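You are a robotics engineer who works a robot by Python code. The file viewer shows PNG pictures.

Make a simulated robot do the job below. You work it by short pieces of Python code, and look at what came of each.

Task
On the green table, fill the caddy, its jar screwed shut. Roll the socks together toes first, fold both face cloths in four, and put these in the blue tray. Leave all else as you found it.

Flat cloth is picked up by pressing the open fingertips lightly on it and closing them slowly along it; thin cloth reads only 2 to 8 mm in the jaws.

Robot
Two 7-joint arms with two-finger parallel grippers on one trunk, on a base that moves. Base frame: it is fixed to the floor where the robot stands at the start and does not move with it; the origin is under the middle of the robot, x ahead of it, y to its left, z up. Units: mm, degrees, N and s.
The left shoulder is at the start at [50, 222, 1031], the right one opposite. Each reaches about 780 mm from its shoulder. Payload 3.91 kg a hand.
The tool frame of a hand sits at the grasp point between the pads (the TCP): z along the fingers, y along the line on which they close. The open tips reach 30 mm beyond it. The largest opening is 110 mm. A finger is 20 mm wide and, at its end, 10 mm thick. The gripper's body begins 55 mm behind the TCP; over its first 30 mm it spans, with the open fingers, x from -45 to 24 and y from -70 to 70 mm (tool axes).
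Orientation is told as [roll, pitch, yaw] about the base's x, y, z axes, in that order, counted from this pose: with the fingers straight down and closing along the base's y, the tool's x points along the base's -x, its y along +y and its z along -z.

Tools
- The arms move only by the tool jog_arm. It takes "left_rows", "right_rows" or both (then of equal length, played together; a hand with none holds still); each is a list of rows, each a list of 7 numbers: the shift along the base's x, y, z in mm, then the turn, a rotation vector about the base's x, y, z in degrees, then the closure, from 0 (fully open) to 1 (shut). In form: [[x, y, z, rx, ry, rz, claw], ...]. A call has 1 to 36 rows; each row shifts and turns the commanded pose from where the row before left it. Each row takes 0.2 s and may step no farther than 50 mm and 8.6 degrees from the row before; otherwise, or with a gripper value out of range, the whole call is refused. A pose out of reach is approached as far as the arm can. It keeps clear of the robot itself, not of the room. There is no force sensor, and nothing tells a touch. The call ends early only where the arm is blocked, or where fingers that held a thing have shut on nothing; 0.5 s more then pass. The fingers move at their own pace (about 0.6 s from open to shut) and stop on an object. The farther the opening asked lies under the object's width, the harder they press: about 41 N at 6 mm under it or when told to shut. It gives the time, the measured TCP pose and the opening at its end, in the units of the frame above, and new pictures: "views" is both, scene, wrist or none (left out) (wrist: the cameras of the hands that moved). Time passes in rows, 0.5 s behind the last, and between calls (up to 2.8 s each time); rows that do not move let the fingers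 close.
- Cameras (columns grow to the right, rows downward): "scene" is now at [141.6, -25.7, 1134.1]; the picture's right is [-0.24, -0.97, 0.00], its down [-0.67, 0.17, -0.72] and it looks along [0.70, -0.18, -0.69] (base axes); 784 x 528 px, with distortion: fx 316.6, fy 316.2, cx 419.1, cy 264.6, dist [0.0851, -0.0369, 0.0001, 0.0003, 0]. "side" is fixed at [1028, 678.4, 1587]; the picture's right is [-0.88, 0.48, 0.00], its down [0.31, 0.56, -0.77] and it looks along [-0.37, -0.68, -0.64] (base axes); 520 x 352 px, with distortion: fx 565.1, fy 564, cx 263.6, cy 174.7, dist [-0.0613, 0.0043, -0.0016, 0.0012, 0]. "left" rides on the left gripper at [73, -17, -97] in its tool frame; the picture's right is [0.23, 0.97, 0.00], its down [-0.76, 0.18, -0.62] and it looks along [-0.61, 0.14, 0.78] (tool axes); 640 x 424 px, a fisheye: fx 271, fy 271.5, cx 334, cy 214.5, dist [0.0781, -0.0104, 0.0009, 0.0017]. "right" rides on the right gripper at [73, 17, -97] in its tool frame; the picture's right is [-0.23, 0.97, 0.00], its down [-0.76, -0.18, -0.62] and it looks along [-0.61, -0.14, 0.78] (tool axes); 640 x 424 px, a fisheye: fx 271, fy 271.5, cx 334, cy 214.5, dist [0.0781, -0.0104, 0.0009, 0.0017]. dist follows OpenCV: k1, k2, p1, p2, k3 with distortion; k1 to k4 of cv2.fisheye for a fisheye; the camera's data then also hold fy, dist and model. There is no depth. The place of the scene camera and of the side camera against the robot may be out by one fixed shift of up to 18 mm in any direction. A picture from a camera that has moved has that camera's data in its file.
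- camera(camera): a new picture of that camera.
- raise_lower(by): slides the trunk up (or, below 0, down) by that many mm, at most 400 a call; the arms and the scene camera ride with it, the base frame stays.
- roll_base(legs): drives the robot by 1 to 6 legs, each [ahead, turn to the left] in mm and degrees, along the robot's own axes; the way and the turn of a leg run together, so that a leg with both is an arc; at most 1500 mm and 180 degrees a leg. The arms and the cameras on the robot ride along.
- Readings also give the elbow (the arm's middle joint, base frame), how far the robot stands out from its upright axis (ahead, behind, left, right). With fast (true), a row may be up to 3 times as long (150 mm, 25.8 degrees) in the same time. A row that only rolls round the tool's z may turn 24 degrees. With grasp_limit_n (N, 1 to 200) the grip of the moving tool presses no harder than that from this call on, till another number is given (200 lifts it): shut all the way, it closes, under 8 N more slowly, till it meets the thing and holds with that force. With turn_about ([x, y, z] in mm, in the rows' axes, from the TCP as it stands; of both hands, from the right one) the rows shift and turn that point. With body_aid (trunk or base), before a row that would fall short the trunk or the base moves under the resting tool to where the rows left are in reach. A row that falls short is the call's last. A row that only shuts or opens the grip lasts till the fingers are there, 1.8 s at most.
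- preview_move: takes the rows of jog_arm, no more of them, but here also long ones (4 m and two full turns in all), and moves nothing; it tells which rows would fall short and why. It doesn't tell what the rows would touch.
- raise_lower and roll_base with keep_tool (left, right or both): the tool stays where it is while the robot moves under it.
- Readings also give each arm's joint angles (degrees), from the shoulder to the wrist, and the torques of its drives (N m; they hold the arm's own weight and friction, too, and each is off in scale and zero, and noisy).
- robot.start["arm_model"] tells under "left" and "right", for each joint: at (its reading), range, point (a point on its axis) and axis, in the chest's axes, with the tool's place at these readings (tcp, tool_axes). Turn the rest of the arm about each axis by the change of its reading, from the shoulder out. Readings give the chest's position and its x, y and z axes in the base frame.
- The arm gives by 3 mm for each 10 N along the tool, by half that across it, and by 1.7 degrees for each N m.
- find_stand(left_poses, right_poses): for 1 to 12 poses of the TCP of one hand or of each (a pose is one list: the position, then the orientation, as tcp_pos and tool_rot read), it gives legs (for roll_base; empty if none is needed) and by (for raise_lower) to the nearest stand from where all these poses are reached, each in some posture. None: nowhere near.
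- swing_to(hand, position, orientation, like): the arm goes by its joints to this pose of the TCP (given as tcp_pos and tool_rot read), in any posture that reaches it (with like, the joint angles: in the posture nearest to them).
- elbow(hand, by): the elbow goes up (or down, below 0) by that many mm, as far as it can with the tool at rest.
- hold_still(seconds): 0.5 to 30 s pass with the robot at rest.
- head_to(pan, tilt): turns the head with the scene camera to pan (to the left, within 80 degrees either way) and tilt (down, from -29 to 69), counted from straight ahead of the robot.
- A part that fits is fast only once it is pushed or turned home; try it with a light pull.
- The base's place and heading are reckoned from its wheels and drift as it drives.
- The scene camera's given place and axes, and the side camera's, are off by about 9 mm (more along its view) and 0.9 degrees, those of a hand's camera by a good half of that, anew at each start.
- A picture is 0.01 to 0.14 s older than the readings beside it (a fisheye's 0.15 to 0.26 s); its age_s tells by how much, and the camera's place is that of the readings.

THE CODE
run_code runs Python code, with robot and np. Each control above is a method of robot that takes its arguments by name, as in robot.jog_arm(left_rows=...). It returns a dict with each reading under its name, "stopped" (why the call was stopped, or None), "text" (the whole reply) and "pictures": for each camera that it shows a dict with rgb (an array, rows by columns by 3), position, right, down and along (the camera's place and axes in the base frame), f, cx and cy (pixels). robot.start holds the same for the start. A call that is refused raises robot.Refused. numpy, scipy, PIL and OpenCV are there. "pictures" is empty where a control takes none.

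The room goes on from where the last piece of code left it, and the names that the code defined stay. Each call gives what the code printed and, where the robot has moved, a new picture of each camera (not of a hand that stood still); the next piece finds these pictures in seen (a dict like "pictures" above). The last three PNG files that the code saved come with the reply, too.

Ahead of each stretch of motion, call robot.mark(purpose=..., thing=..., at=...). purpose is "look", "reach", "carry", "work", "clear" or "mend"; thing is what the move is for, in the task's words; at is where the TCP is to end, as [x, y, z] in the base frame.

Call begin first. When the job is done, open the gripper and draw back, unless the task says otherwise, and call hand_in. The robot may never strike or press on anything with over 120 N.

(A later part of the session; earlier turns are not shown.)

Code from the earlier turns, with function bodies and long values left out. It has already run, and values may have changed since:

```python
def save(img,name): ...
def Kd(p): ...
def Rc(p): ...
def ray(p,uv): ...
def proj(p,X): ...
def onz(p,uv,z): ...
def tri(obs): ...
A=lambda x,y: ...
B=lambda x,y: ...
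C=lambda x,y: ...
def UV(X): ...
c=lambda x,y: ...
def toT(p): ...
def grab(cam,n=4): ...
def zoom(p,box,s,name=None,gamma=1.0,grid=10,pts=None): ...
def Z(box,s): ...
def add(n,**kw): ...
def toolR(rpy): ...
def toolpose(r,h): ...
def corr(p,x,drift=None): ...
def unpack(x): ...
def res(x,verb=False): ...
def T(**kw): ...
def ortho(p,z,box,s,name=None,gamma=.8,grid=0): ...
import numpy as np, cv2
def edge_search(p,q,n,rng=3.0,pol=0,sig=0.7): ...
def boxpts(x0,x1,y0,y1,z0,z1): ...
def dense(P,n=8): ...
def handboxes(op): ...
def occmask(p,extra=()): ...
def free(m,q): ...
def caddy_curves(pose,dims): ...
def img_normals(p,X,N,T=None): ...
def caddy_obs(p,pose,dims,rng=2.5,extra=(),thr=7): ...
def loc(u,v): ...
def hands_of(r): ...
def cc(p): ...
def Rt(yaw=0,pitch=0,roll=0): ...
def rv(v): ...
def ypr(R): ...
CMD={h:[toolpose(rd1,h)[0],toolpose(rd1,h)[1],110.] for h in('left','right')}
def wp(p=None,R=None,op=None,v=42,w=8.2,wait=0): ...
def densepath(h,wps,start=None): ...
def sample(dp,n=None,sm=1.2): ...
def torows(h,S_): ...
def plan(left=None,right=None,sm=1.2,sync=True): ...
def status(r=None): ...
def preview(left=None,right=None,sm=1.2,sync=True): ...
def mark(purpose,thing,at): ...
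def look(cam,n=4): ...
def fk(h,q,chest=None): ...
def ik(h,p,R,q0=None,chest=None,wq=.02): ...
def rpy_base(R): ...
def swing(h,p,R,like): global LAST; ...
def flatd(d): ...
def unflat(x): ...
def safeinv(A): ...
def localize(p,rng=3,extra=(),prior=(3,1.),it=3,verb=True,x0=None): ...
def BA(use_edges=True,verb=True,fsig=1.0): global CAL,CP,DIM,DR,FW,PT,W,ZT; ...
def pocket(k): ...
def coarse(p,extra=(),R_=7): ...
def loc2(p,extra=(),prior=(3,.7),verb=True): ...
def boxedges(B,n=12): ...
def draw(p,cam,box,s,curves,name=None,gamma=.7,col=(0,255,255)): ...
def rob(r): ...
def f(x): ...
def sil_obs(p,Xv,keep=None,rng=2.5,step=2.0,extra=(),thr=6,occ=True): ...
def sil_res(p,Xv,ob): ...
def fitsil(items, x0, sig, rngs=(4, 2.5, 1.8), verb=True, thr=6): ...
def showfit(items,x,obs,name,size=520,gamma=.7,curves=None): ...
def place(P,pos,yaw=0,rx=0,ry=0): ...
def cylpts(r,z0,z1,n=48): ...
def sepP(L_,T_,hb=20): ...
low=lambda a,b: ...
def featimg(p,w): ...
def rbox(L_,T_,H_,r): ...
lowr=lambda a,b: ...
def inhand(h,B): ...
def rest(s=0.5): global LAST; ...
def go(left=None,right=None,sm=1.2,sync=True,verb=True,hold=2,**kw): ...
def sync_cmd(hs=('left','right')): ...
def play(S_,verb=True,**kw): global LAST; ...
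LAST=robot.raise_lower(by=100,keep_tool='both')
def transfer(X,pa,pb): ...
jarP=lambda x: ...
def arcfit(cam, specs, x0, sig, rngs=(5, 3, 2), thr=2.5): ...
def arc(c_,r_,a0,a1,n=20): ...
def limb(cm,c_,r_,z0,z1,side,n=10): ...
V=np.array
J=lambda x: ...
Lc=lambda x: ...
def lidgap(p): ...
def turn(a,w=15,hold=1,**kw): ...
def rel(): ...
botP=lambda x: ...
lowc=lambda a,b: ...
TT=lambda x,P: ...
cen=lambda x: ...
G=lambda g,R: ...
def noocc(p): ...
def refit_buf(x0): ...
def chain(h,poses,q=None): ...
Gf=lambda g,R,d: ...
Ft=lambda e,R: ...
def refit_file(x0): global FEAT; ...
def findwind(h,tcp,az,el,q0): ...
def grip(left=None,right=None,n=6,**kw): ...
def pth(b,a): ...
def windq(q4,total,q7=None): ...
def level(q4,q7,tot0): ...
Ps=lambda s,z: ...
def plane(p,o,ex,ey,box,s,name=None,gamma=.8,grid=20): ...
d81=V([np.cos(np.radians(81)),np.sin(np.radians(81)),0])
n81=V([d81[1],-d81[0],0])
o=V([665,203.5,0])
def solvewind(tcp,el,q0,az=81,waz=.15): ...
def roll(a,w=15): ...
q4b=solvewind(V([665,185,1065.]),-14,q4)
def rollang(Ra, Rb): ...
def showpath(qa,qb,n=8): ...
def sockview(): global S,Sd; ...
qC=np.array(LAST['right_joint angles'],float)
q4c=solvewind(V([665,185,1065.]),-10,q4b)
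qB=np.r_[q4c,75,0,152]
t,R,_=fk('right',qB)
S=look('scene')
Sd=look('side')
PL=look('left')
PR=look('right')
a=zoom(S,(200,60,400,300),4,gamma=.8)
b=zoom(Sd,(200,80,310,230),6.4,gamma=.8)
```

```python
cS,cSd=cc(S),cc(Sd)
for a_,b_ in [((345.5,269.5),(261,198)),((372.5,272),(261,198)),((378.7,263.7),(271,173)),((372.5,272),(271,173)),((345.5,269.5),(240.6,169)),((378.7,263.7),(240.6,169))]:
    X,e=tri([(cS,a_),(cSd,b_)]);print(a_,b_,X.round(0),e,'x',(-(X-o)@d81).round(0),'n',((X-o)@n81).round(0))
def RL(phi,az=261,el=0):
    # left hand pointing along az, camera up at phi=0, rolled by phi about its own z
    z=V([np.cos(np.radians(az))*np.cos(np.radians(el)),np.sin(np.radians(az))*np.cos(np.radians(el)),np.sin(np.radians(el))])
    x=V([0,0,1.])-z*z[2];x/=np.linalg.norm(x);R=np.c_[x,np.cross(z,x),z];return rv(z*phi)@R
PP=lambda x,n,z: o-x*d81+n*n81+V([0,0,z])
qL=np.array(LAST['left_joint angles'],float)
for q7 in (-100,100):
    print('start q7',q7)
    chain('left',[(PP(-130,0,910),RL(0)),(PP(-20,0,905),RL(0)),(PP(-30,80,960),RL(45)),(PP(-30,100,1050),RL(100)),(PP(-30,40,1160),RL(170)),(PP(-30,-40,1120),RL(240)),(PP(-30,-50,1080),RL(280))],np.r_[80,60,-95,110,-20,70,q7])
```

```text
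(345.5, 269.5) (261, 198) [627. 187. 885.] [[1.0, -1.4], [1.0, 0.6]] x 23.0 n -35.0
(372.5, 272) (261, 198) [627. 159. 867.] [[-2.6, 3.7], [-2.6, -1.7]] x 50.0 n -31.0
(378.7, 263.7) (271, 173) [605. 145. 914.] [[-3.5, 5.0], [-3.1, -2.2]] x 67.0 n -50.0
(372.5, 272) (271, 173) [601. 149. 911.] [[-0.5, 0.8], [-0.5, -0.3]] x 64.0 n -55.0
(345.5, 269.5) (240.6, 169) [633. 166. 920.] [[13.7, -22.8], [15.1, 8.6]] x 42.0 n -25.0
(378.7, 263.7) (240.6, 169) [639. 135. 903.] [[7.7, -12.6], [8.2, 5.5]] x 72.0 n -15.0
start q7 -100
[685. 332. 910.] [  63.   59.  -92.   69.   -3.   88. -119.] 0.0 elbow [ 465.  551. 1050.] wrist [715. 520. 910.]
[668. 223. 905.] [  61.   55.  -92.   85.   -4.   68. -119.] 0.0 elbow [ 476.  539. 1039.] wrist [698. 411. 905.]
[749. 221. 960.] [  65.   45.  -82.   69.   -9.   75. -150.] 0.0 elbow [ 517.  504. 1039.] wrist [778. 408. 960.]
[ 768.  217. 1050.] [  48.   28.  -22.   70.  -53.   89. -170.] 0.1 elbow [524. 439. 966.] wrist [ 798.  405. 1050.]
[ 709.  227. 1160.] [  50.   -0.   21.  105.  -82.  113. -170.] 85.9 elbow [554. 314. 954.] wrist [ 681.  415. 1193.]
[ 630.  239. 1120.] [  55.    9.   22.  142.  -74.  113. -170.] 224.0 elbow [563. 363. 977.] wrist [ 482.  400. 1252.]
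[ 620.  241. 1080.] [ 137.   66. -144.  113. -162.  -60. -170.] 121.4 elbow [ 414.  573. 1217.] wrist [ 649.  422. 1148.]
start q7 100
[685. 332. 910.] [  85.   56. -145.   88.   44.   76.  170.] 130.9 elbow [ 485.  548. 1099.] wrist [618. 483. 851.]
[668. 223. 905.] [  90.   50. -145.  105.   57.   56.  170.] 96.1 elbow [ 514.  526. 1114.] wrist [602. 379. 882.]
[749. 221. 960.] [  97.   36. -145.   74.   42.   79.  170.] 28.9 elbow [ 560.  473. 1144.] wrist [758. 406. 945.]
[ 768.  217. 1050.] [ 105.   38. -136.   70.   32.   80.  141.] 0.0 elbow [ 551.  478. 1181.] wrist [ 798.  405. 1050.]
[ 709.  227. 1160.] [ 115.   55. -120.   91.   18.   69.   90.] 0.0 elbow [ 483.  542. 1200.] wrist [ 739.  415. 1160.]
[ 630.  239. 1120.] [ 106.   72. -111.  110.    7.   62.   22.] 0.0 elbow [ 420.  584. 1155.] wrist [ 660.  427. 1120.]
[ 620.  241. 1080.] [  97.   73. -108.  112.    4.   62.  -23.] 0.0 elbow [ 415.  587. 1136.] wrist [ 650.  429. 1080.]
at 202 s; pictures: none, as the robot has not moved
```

```python
pR0,RR0,_=CMD['right']
zt=V([np.cos(np.radians(81.5))*np.cos(np.radians(4)),np.sin(np.radians(81.5))*np.cos(np.radians(4)),np.sin(np.radians(4))])
ax=np.cross(RR0[:,2],zt);Ra=rv(ax/np.linalg.norm(ax)*np.degrees(np.arcsin(np.linalg.norm(ax))))@RR0
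Rb=rv(zt*-70)@Ra
Rw=[wp(pR0+[0,0,12],rv(zt*-5)@Ra,v=6,w=4),wp(V([665,185,1095.]),Rb,w=6)]
Lw=[wp(PP(-115,-5,1150),Rt(261,-35),80),wp(PP(-125,-20,1030),Rt(261,-75)),wp(PP(-95,-25,935),Rt(261,-90),v=30)]
print(np.abs(Rt(261,-90)-RL(180)).max())
chain('left',[(w['p'],w['R']) for w in Lw])
r=preview(Lw,Rw)
if 'every row' in r['text']:
    mark('mend','socks (loose cuff)',Lw[-1]['p']);go(Lw,Rw);rest(1.5)
    S=look('scene');Sd=look('side');PL=look('left')
    plane(cc(S),o-25*n81,-d81,(0,0,1),(-130,130,840,1150),3,'a.png')
    save(cv2.resize(np.ascontiguousarray(PL['rgb'][::-1,::-1]),None,fx=2,fy=2),'b.png')
```

```text
2.3197923894901527e-16
[ 678.  318. 1150.] [118.  60. -95.  92. -43.  93. 120.] 0.0 elbow [ 457.  556. 1207.] wrist [ 695.  426. 1306.]
[ 665.  330. 1030.] [  90.   73. -100.   92.  -14.   78.   83.] 0.0 elbow [ 419.  586. 1127.] wrist [ 694.  511. 1079.]
[655. 301. 935.] [  70.   65. -101.   85.   -0.   78.   60.] 0.0 elbow [ 447.  568. 1078.] wrist [685. 489. 935.]
16 rows: every row is in reach
L [656.5 301.8 936.7] ypr [160.2 -89.8 101.1] op 79.4 | err [1.4 0.6 1.7] [-0.1 -0.2  0.3] | q [69, 65, -99, 85, 0, 78, 61] tq [8.42, 3.94, 7.71, 1.72, 0.82, 0.55, 0.03]
R [ 665.6  185.1 1095.4] ypr [-10.  -23.1  94.1] op 7.2 | err [0.6 0.1 0.4] [-0.2 -0.   0.1] | q [78, 33, -86, 114, 42, 2, 104] tq [10.75, -0.08, 6.36, 1.55, 0.06, 0.89, -0.06]
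t 205.8 chest [ 263.5   84.2 1129.4] stopped: None
at 207 s; pictures: scene, right, left, side, a.png, b.png
```

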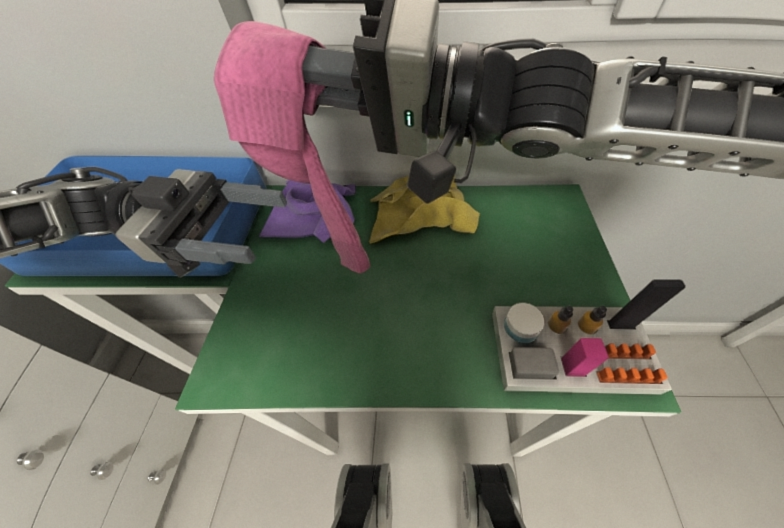

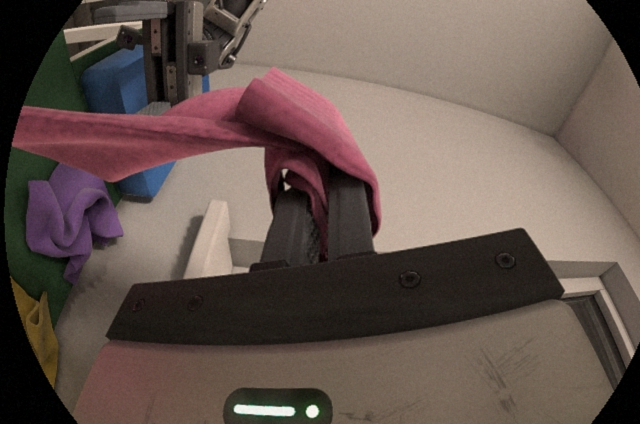

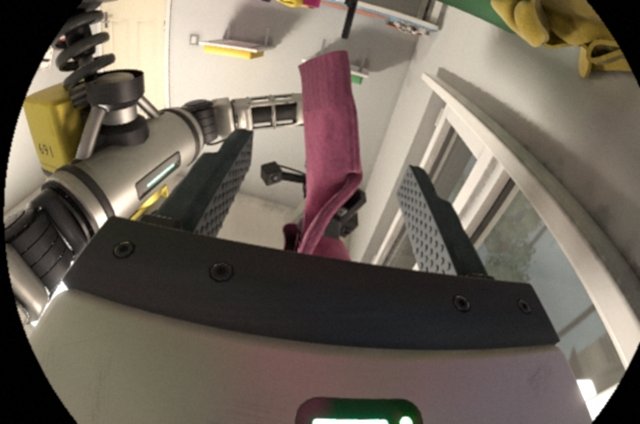

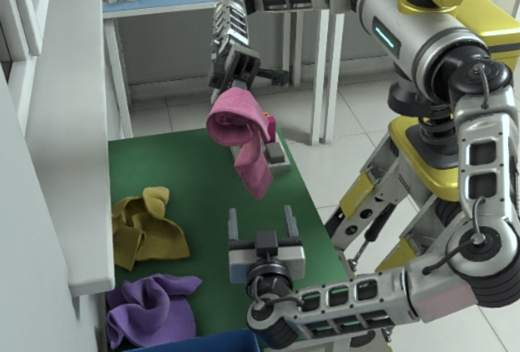

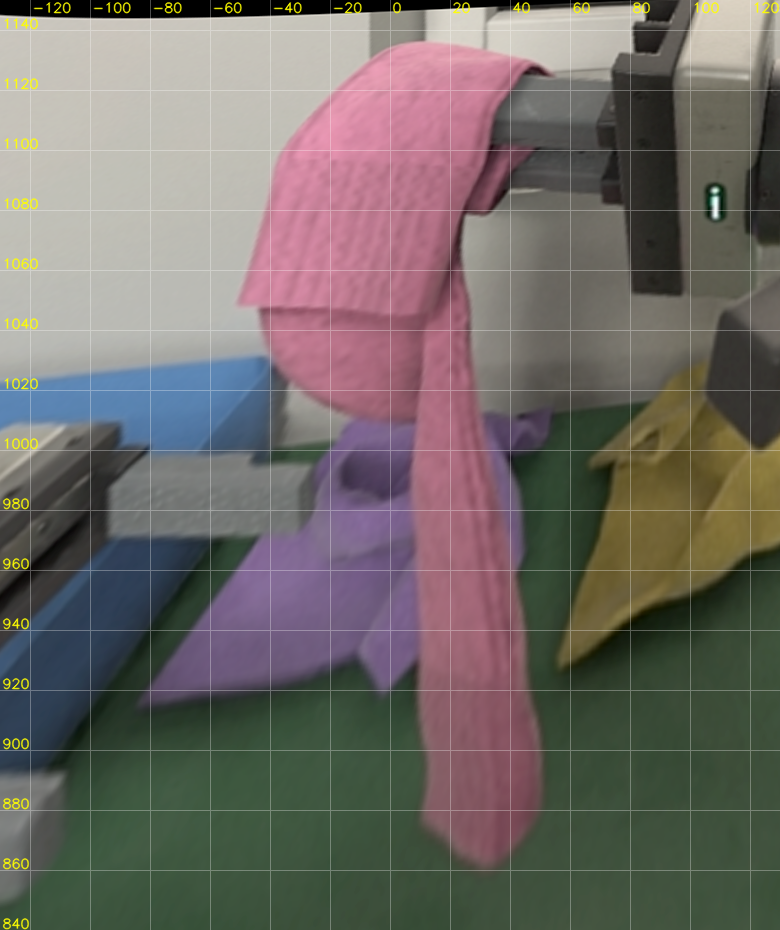

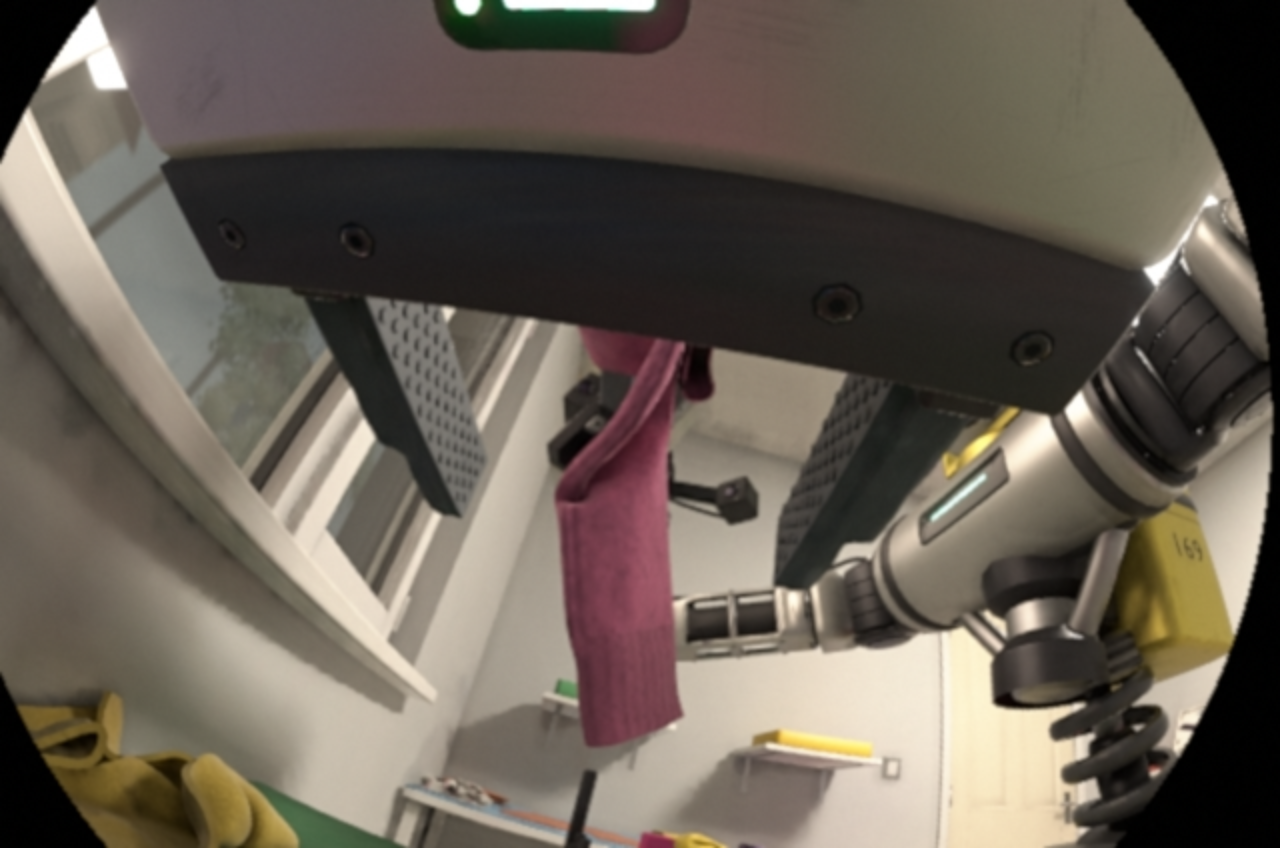

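```python
cS,cSd,cL_=cc(S),cc(Sd),cc(PL)
zoom(S,(300,200,400,290),9,'a.png',gamma=.8);zoom(PL,(270,30,390,200),6,'b.png',gamma=.7);zoom(Sd,(220,130,290,210),10,'c.png',gamma=.8)
for nm,uv in(('heel corner',(345.5,50.5)),('instep corner',(298,65))):
    for sp in [(341,264),(360,274),(370,266)]:
        X,e=tri([(cL_,uv),(cS,sp)]);print(nm,sp,X.round(0),e,'x',(-(X-o)@d81).round(0),'n',((X-o)@n81).round(0),'side',proj(cSd,X)[0].round(0))
```

```text
heel corner (341, 264) [636. 194. 887.] [[-3.9, -4.6], [0.1, -3.2]] x 14.0 n -27.0 side [258. 201.]
heel corner (360, 274) [629. 169. 886.] [[-8.9, -9.9], [0.3, -8.1]] x 40.0 n -30.0 side [259. 192.]
heel corner (370, 266) [632. 156. 890.] [[-4.0, -4.7], [0.1, -4.0]] x 52.0 n -25.0 side [255. 187.]
instep corner (341, 264) [610. 186. 911.] [[3.1, 3.2], [-0.3, 2.8]] x 26.0 n -52.0 side [271. 186.]
instep corner (360, 274) [600. 162. 912.] [[-1.2, -1.1], [0.1, -1.2]] x 51.0 n -58.0 side [273. 177.]
instep corner (370, 266) [601. 150. 917.] [[3.0, 3.1], [-0.3, 3.3]] x 62.0 n -55.0 side [271. 171.]
at 207 s; pictures: a.png, b.png, c.png
```

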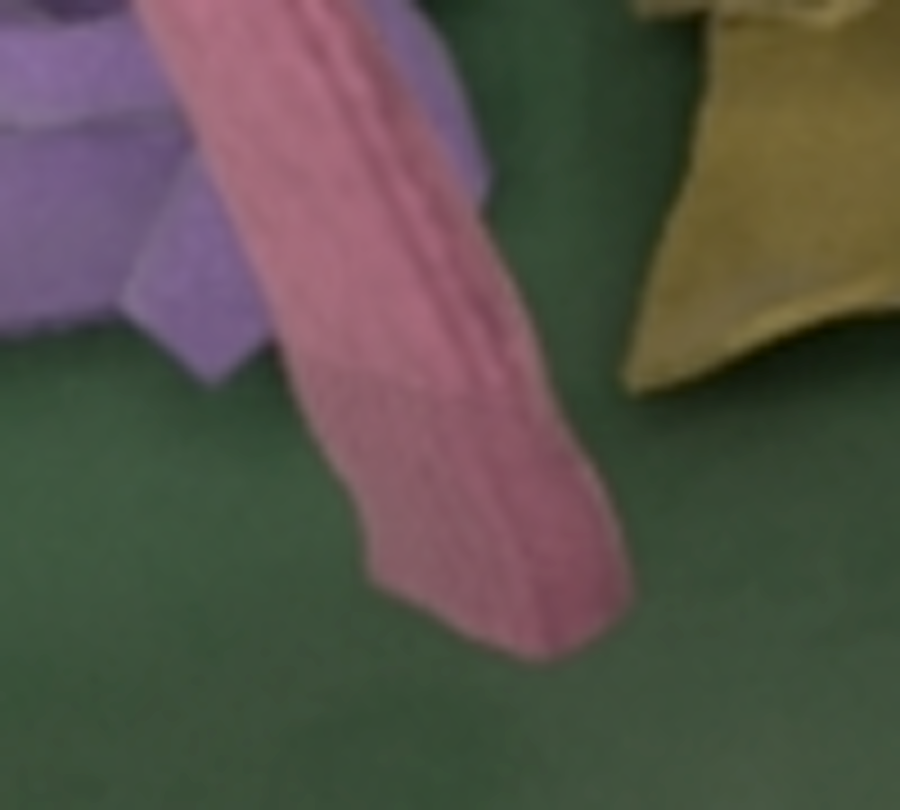

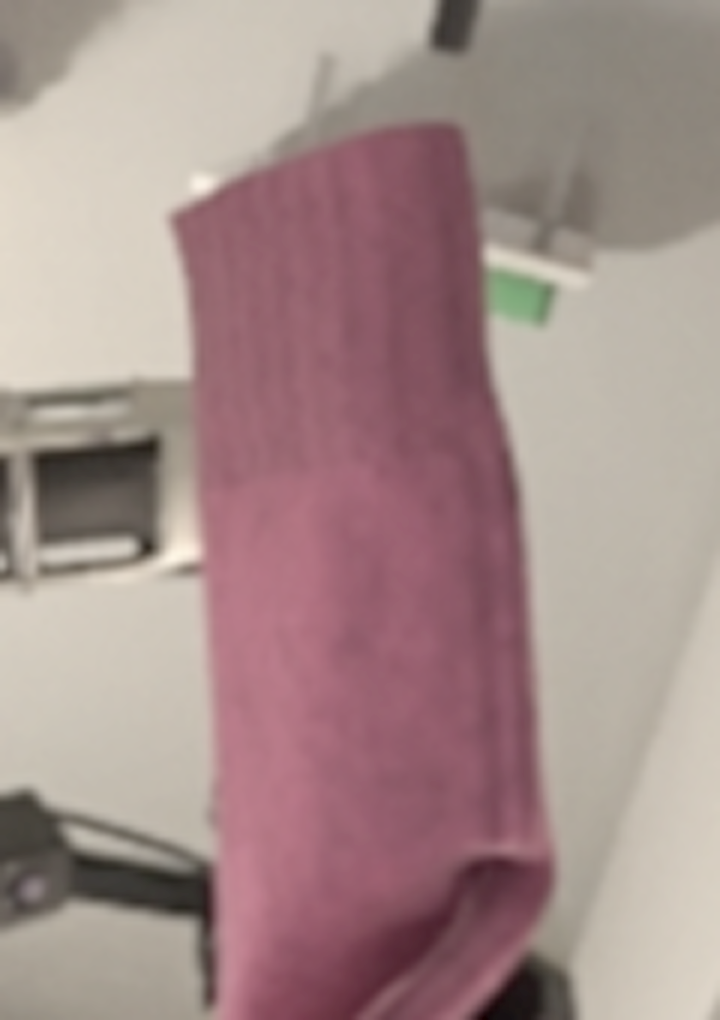

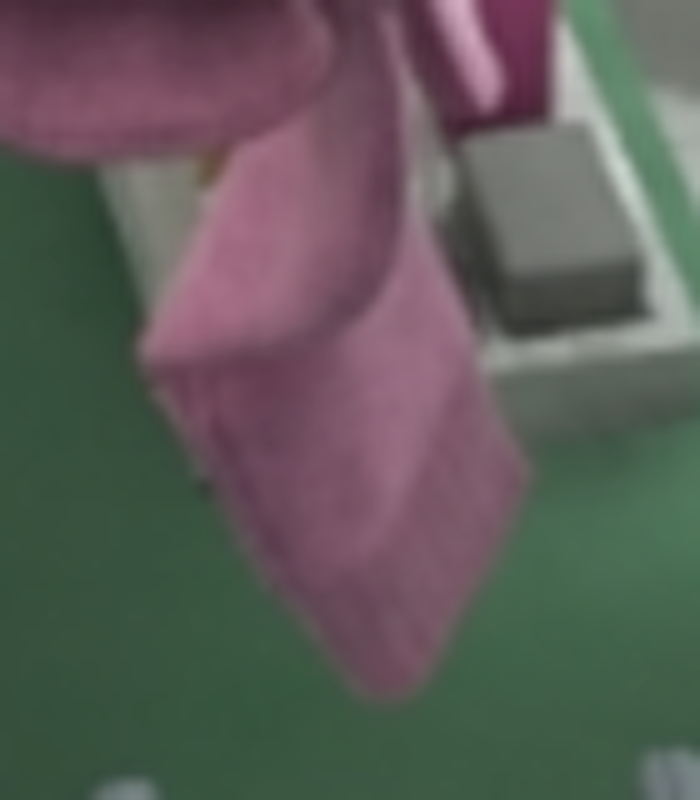

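```python
gC=V([633.5,193,921])
Lw=[wp((676,252,926),RL(180,240),72),wp(gC,RL(180,232),62,v=20)]
AX=lambda n,z,x=0: PP(x,n,1093+z)
wrap=[(AX(30,-158,-3),RL(195,245)),(AX(82,-115),RL(218,257)),(AX(110,-25),RL(255)),(AX(92,58),RL(293)),(AX(25,94),RL(332)),(AX(-33,71),RL(370)),(AX(-56,27),RL(402))]
chain('left',[(w['p'],w['R']) for w in Lw]+wrap)
r=preview(Lw)
if 'every row' in r['text']:
    mark('mend','socks (loose cuff)',gC);go(Lw)
    S=look('scene');PL=look('left');Sd=look('side')
    save(np.hstack([zoom(S,(220,140,420,320),4,gamma=.8),zoom(Sd,(200,120,320,240),6,gamma=.8)]),'a.png')
    save(cv2.resize(np.ascontiguousarray(PL['rgb'][::-1,::-1]),None,fx=2,fy=2),'b.png')
```

```text
[676 252 926] [  72.   44. -101.   66.   -6.   96.   63.] 0.0 elbow [ 527.  501. 1056.] wrist [771. 417. 926.]
[634. 193. 921.] [  72.   41. -102.   76.   -8.   90.   64.] 0.0 elbow [ 537.  487. 1051.] wrist [750. 343. 921.]
[695. 202. 935.] [ 70.  41. -96.  69.  -6.  86.  52.] 0.0 elbow [ 535.  488. 1048.] wrist [775. 374. 935.]
[746. 191. 978.] [ 71.  42. -88.  69.  -6.  75.  37.] 0.0 elbow [ 535.  491. 1054.] wrist [789. 376. 978.]
[ 774.  186. 1068.] [ 76.  42. -78.  71. -10.  71.  14.] 0.0 elbow [ 540.  492. 1076.] wrist [ 803.  374. 1068.]
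[ 756.  189. 1151.] [ 79.  45. -68.  79. -16.  69. -10.] 0.0 elbow [ 533.  504. 1093.] wrist [ 786.  377. 1151.]
[ 690.  200. 1187.] [ 73.  54. -56.  97. -19.  63. -38.] 0.0 elbow [ 496.  538. 1085.] wrist [ 719.  387. 1187.]
[ 632.  209. 1164.] [ 58.  62. -44. 112. -21.  59. -75.] 0.0 elbow [ 450.  563. 1061.] wrist [ 662.  396. 1164.]
[ 610.  212. 1120.] [  42.   63.  -34.  117.  -24.   59. -111.] 0.0 elbow [ 421.  568. 1034.] wrist [ 639.  400. 1120.]
8 rows: every row is in reach
L [634.7 193.6 922.4] ypr [  21.   -89.8 -148.6] op 62.3 | err [1.2 0.6 1.4] [-0.1  0.2  0.4] | q [72, 41, -102, 76, -8, 90, 64] tq [10.44, 1.51, 7.53, 1.41, 1.01, 0.52, -0.05]
R [ 665.   184.9 1095. ] ypr [ -9.9 -23.   94.1] op 7.2 | err [-0.  -0.1  0. ] [-0.2  0.1  0.2] | q [78, 33, -86, 114, 42, 2, 104] tq [10.96, 0.58, 6.15, 1.65, 0.0, 0.92, -0.11]
t 209.4 chest [ 263.5   84.2 1131. ] stopped: None
at 209 s; pictures: scene, left, side, a.png, b.png
```

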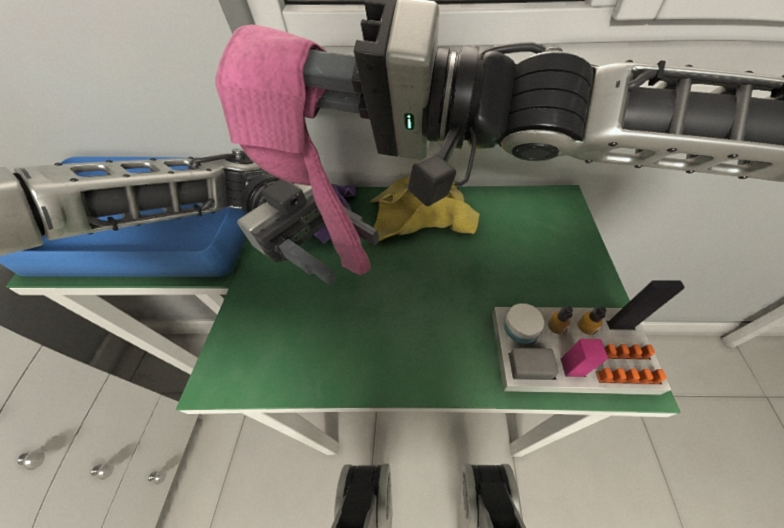

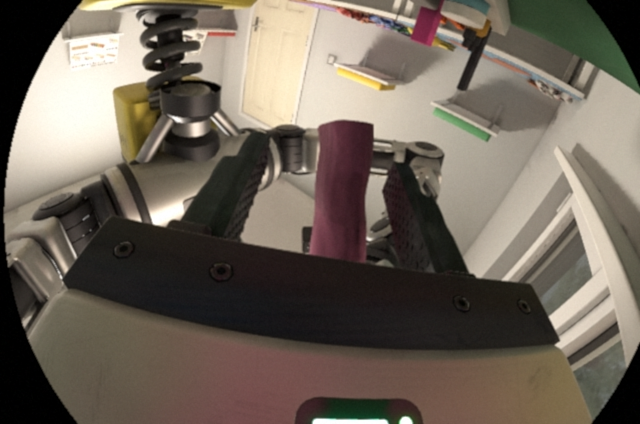

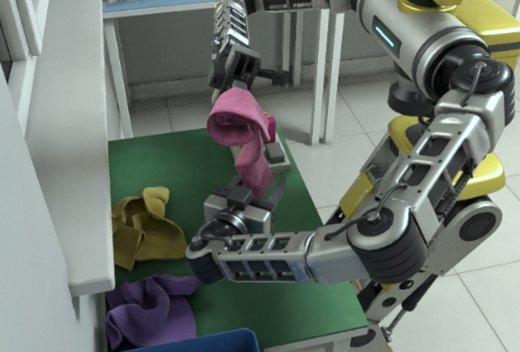

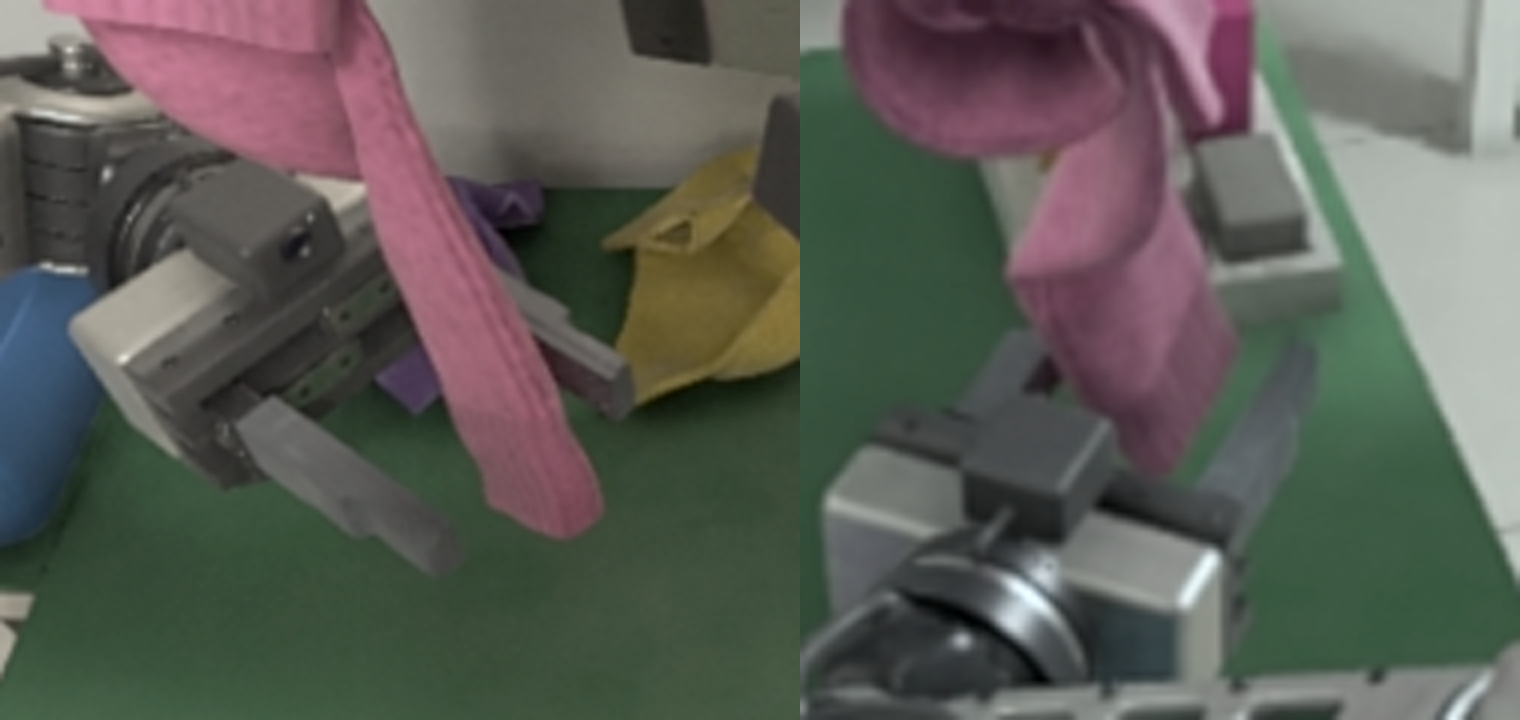

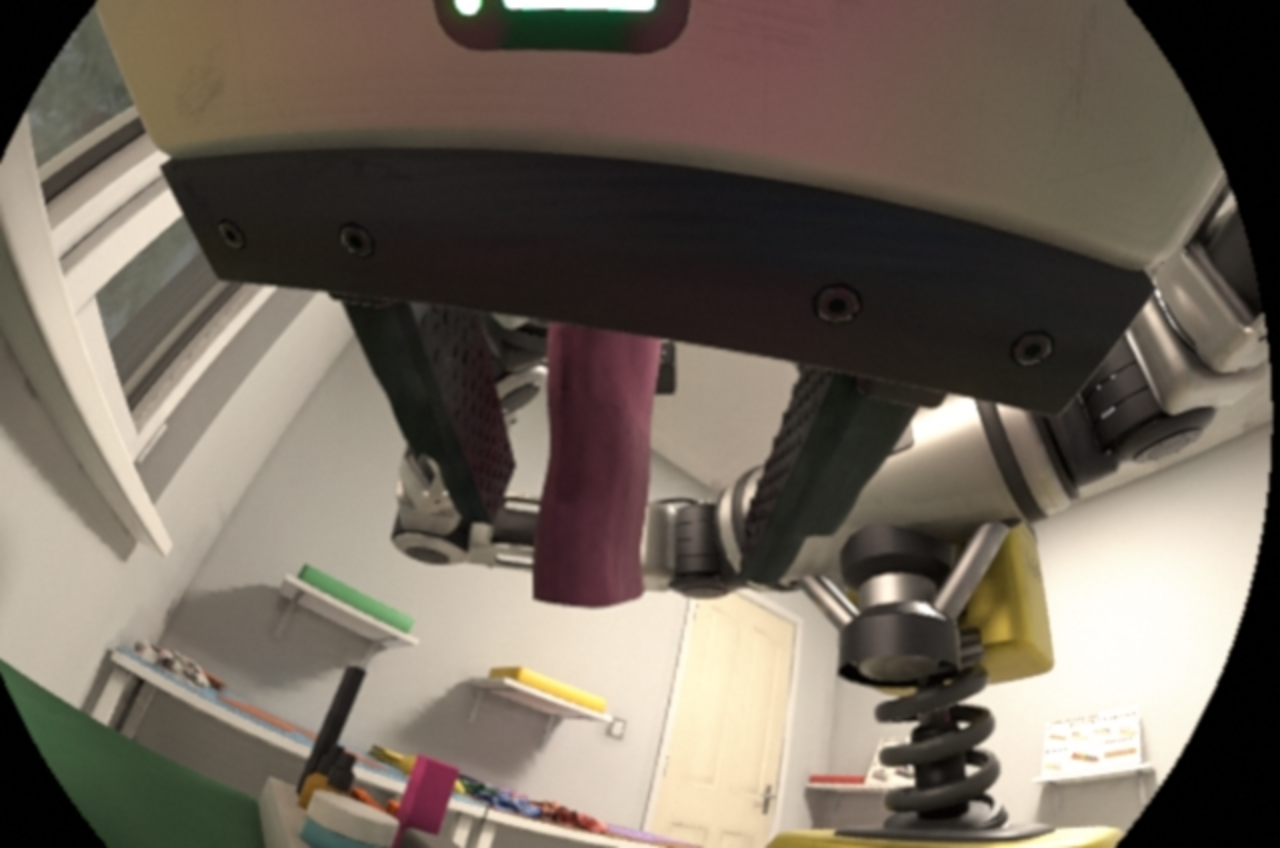

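```python
go(left=[wp(op=0)],sm=.01,hold=0,grasp_limit_n=10)
mark('mend','socks (wrap the loose leg round the roll)',wrap[3][0])
Lw=[wp(p_,R_,v=22,w=7) for p_,R_ in wrap[:4]]
r=preview(Lw+[wp(p_,R_,v=22,w=7) for p_,R_ in wrap[4:]])
go(Lw,sm=1.0)
def sockview2():
    global S,Sd,PL,PR
    S=look('scene');PL=look('left');Sd=look('side');PR=look('right')
    save(np.hstack([zoom(S,(170,0,400,200),3.6,gamma=.8),zoom(Sd,(170,50,310,190),720/140,gamma=.8)]),'a.png')
    save(np.hstack([zoom(PL,(150,30,500,290),2.3,gamma=.7),zoom(PR,(150,30,500,290),2.3,gamma=.7)]),'b.png')
sockview2()
```

```text
L [634.7 193.6 922.3] ypr [  20.7  -89.8 -148.3] op 2.7 | err [1.2 0.6 1.3] [-0.1  0.2  0.4] | q [71, 41, -102, 76, -8, 90, 64] tq [10.5, 1.64, 7.38, 1.43, 0.96, 0.53, -0.04]
R [ 665.   184.8 1095. ] ypr [-10.  -23.   94.1] op 7.2 | err [ 0.  -0.2  0. ] [-0.2  0.1  0.1] | q [78, 33, -86, 114, 42, 2, 104] tq [10.66, 0.07, 6.38, 1.79, 0.02, 0.86, -0.1]
t 213.4 chest [ 263.5   84.2 1131. ] stopped: None
35 rows: every row is in reach
L [ 757.3  189.7 1152.8] ypr [171.   23.1  90.3] op 3.0 | err [1.4 0.6 1.8] [-0.3 -0.1 -0.1] | q [78, 44, -67, 78, -16, 69, -10] tq [11.33, 1.11, 8.85, 1.99, 1.07, -0.24, -0.03]
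R [ 665.1  184.8 1095. ] ypr [-10.  -23.   94.1] op 7.2 | err [ 0.1 -0.2  0. ] [-0.2  0.1  0.1] | q [78, 33, -86, 114, 42, 2, 104] tq [10.52, 0.05, 6.34, 1.75, 0.02, 0.84, -0.11]
t 217.8 chest [ 263.6   84.3 1130.4] stopped: None
at 218 s; pictures: scene, left, side, a.png, b.png
```

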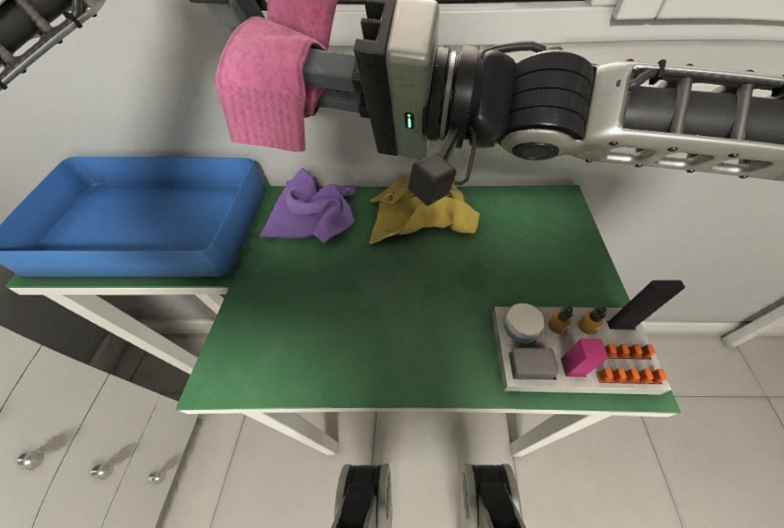

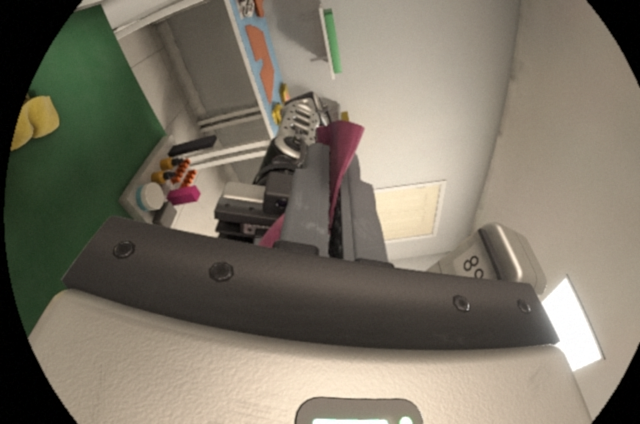

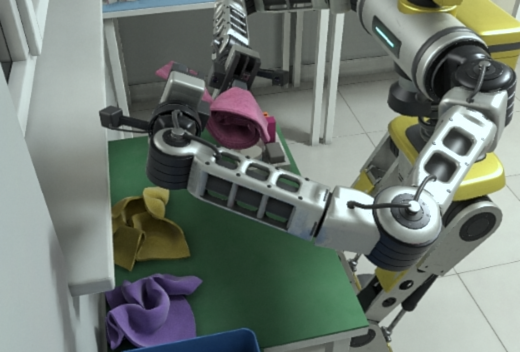

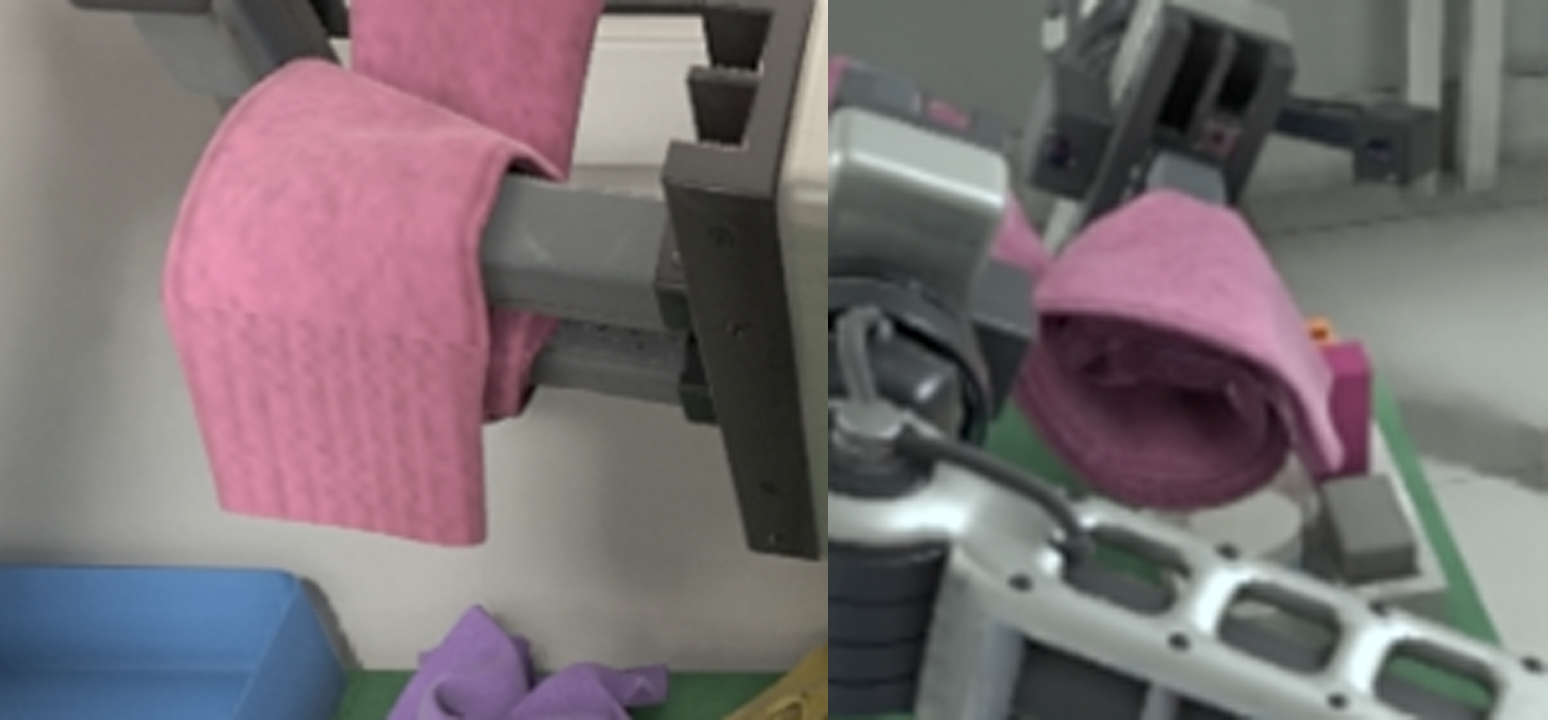

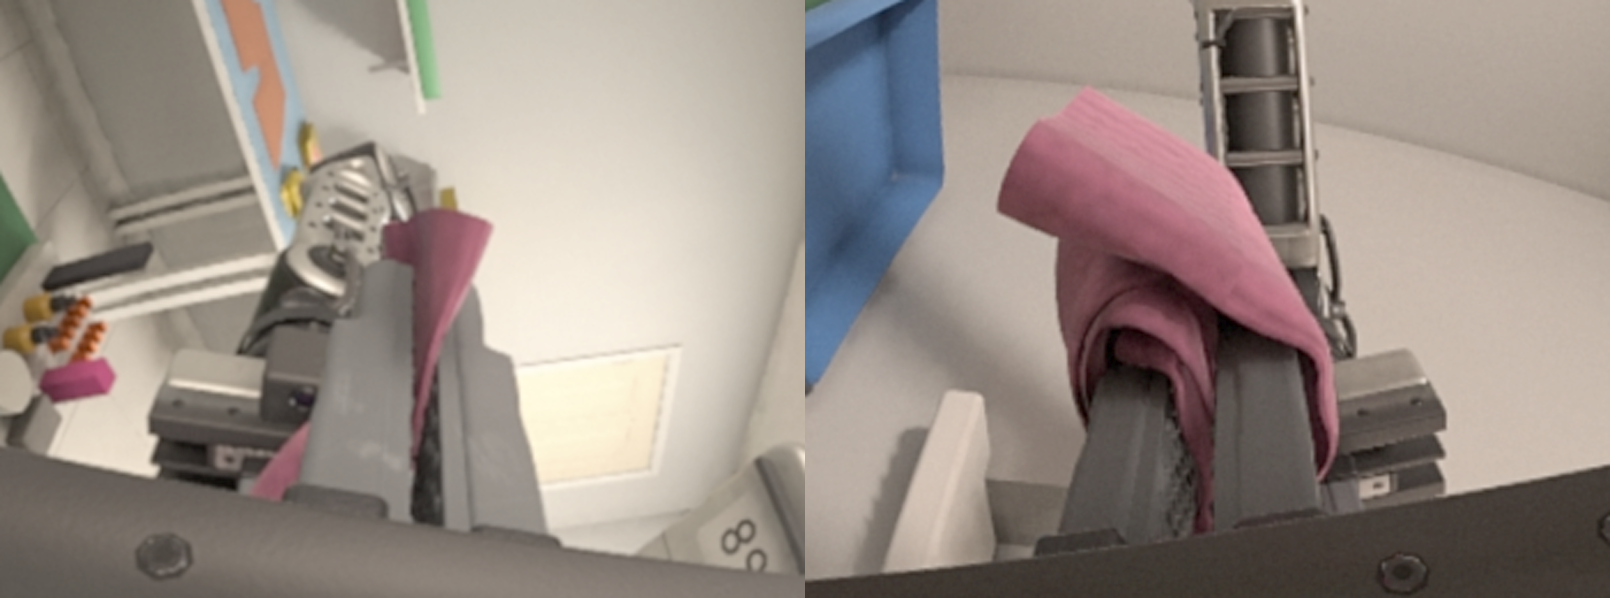

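```python
wrap2=[(AX(30,96,0),RL(330,255,-18)),(AX(-28,74,0),RL(368,266,-24)),(AX(-56,36,0),RL(400,276,-22))]
Lw=[wp(p_,R_,v=20,w=7) for p_,R_ in wrap2]
chain('left',wrap2)
r=preview(Lw)
if 'every row' in r['text']:
    mark('mend','socks (wrap the loose leg round the roll)',wrap2[-1][0]);go(Lw,sm=1.0);sockview2()
```

```text
[ 695.  199. 1189.] [ 87.  48. -62.  88. -30.  78. -28.] 0.0 elbow [ 523.  518. 1127.] wrist [ 741.  373. 1248.]
[ 637.  208. 1167.] [ 81.  62. -55. 111. -39.  66. -52.] 0.0 elbow [ 465.  563. 1116.] wrist [ 649.  381. 1244.]
[ 610.  212. 1129.] [ 70.  74. -52. 127. -43.  51. -81.] 0.0 elbow [ 406.  589. 1109.] wrist [ 591.  387. 1200.]
17 rows: every row is in reach
L [ 611.3  212.4 1131. ] ypr [ 30.2  45.3 -57.6] op 3.0 | err [1.6 0.1 2. ] [ 0.1  0.1 -0. ] | q [71, 74, -52, 126, -43, 52, -80] tq [6.07, 2.47, 7.27, -0.42, 0.78, -0.18, -0.07]
R [ 664.3  185.  1094.9] ypr [ -9.8 -23.1  94.1] op 7.2 | err [-0.7 -0.  -0.1] [-0.2 -0.   0.3] | q [78, 33, -86, 114, 42, 2, 105] tq [10.96, 1.1, 6.49, 0.47, 0.11, 0.54, -0.02]
t 221.7 chest [ 263.5   84.2 1127.1] stopped: None
at 222 s; pictures: scene, left, side, a.png, b.png
```

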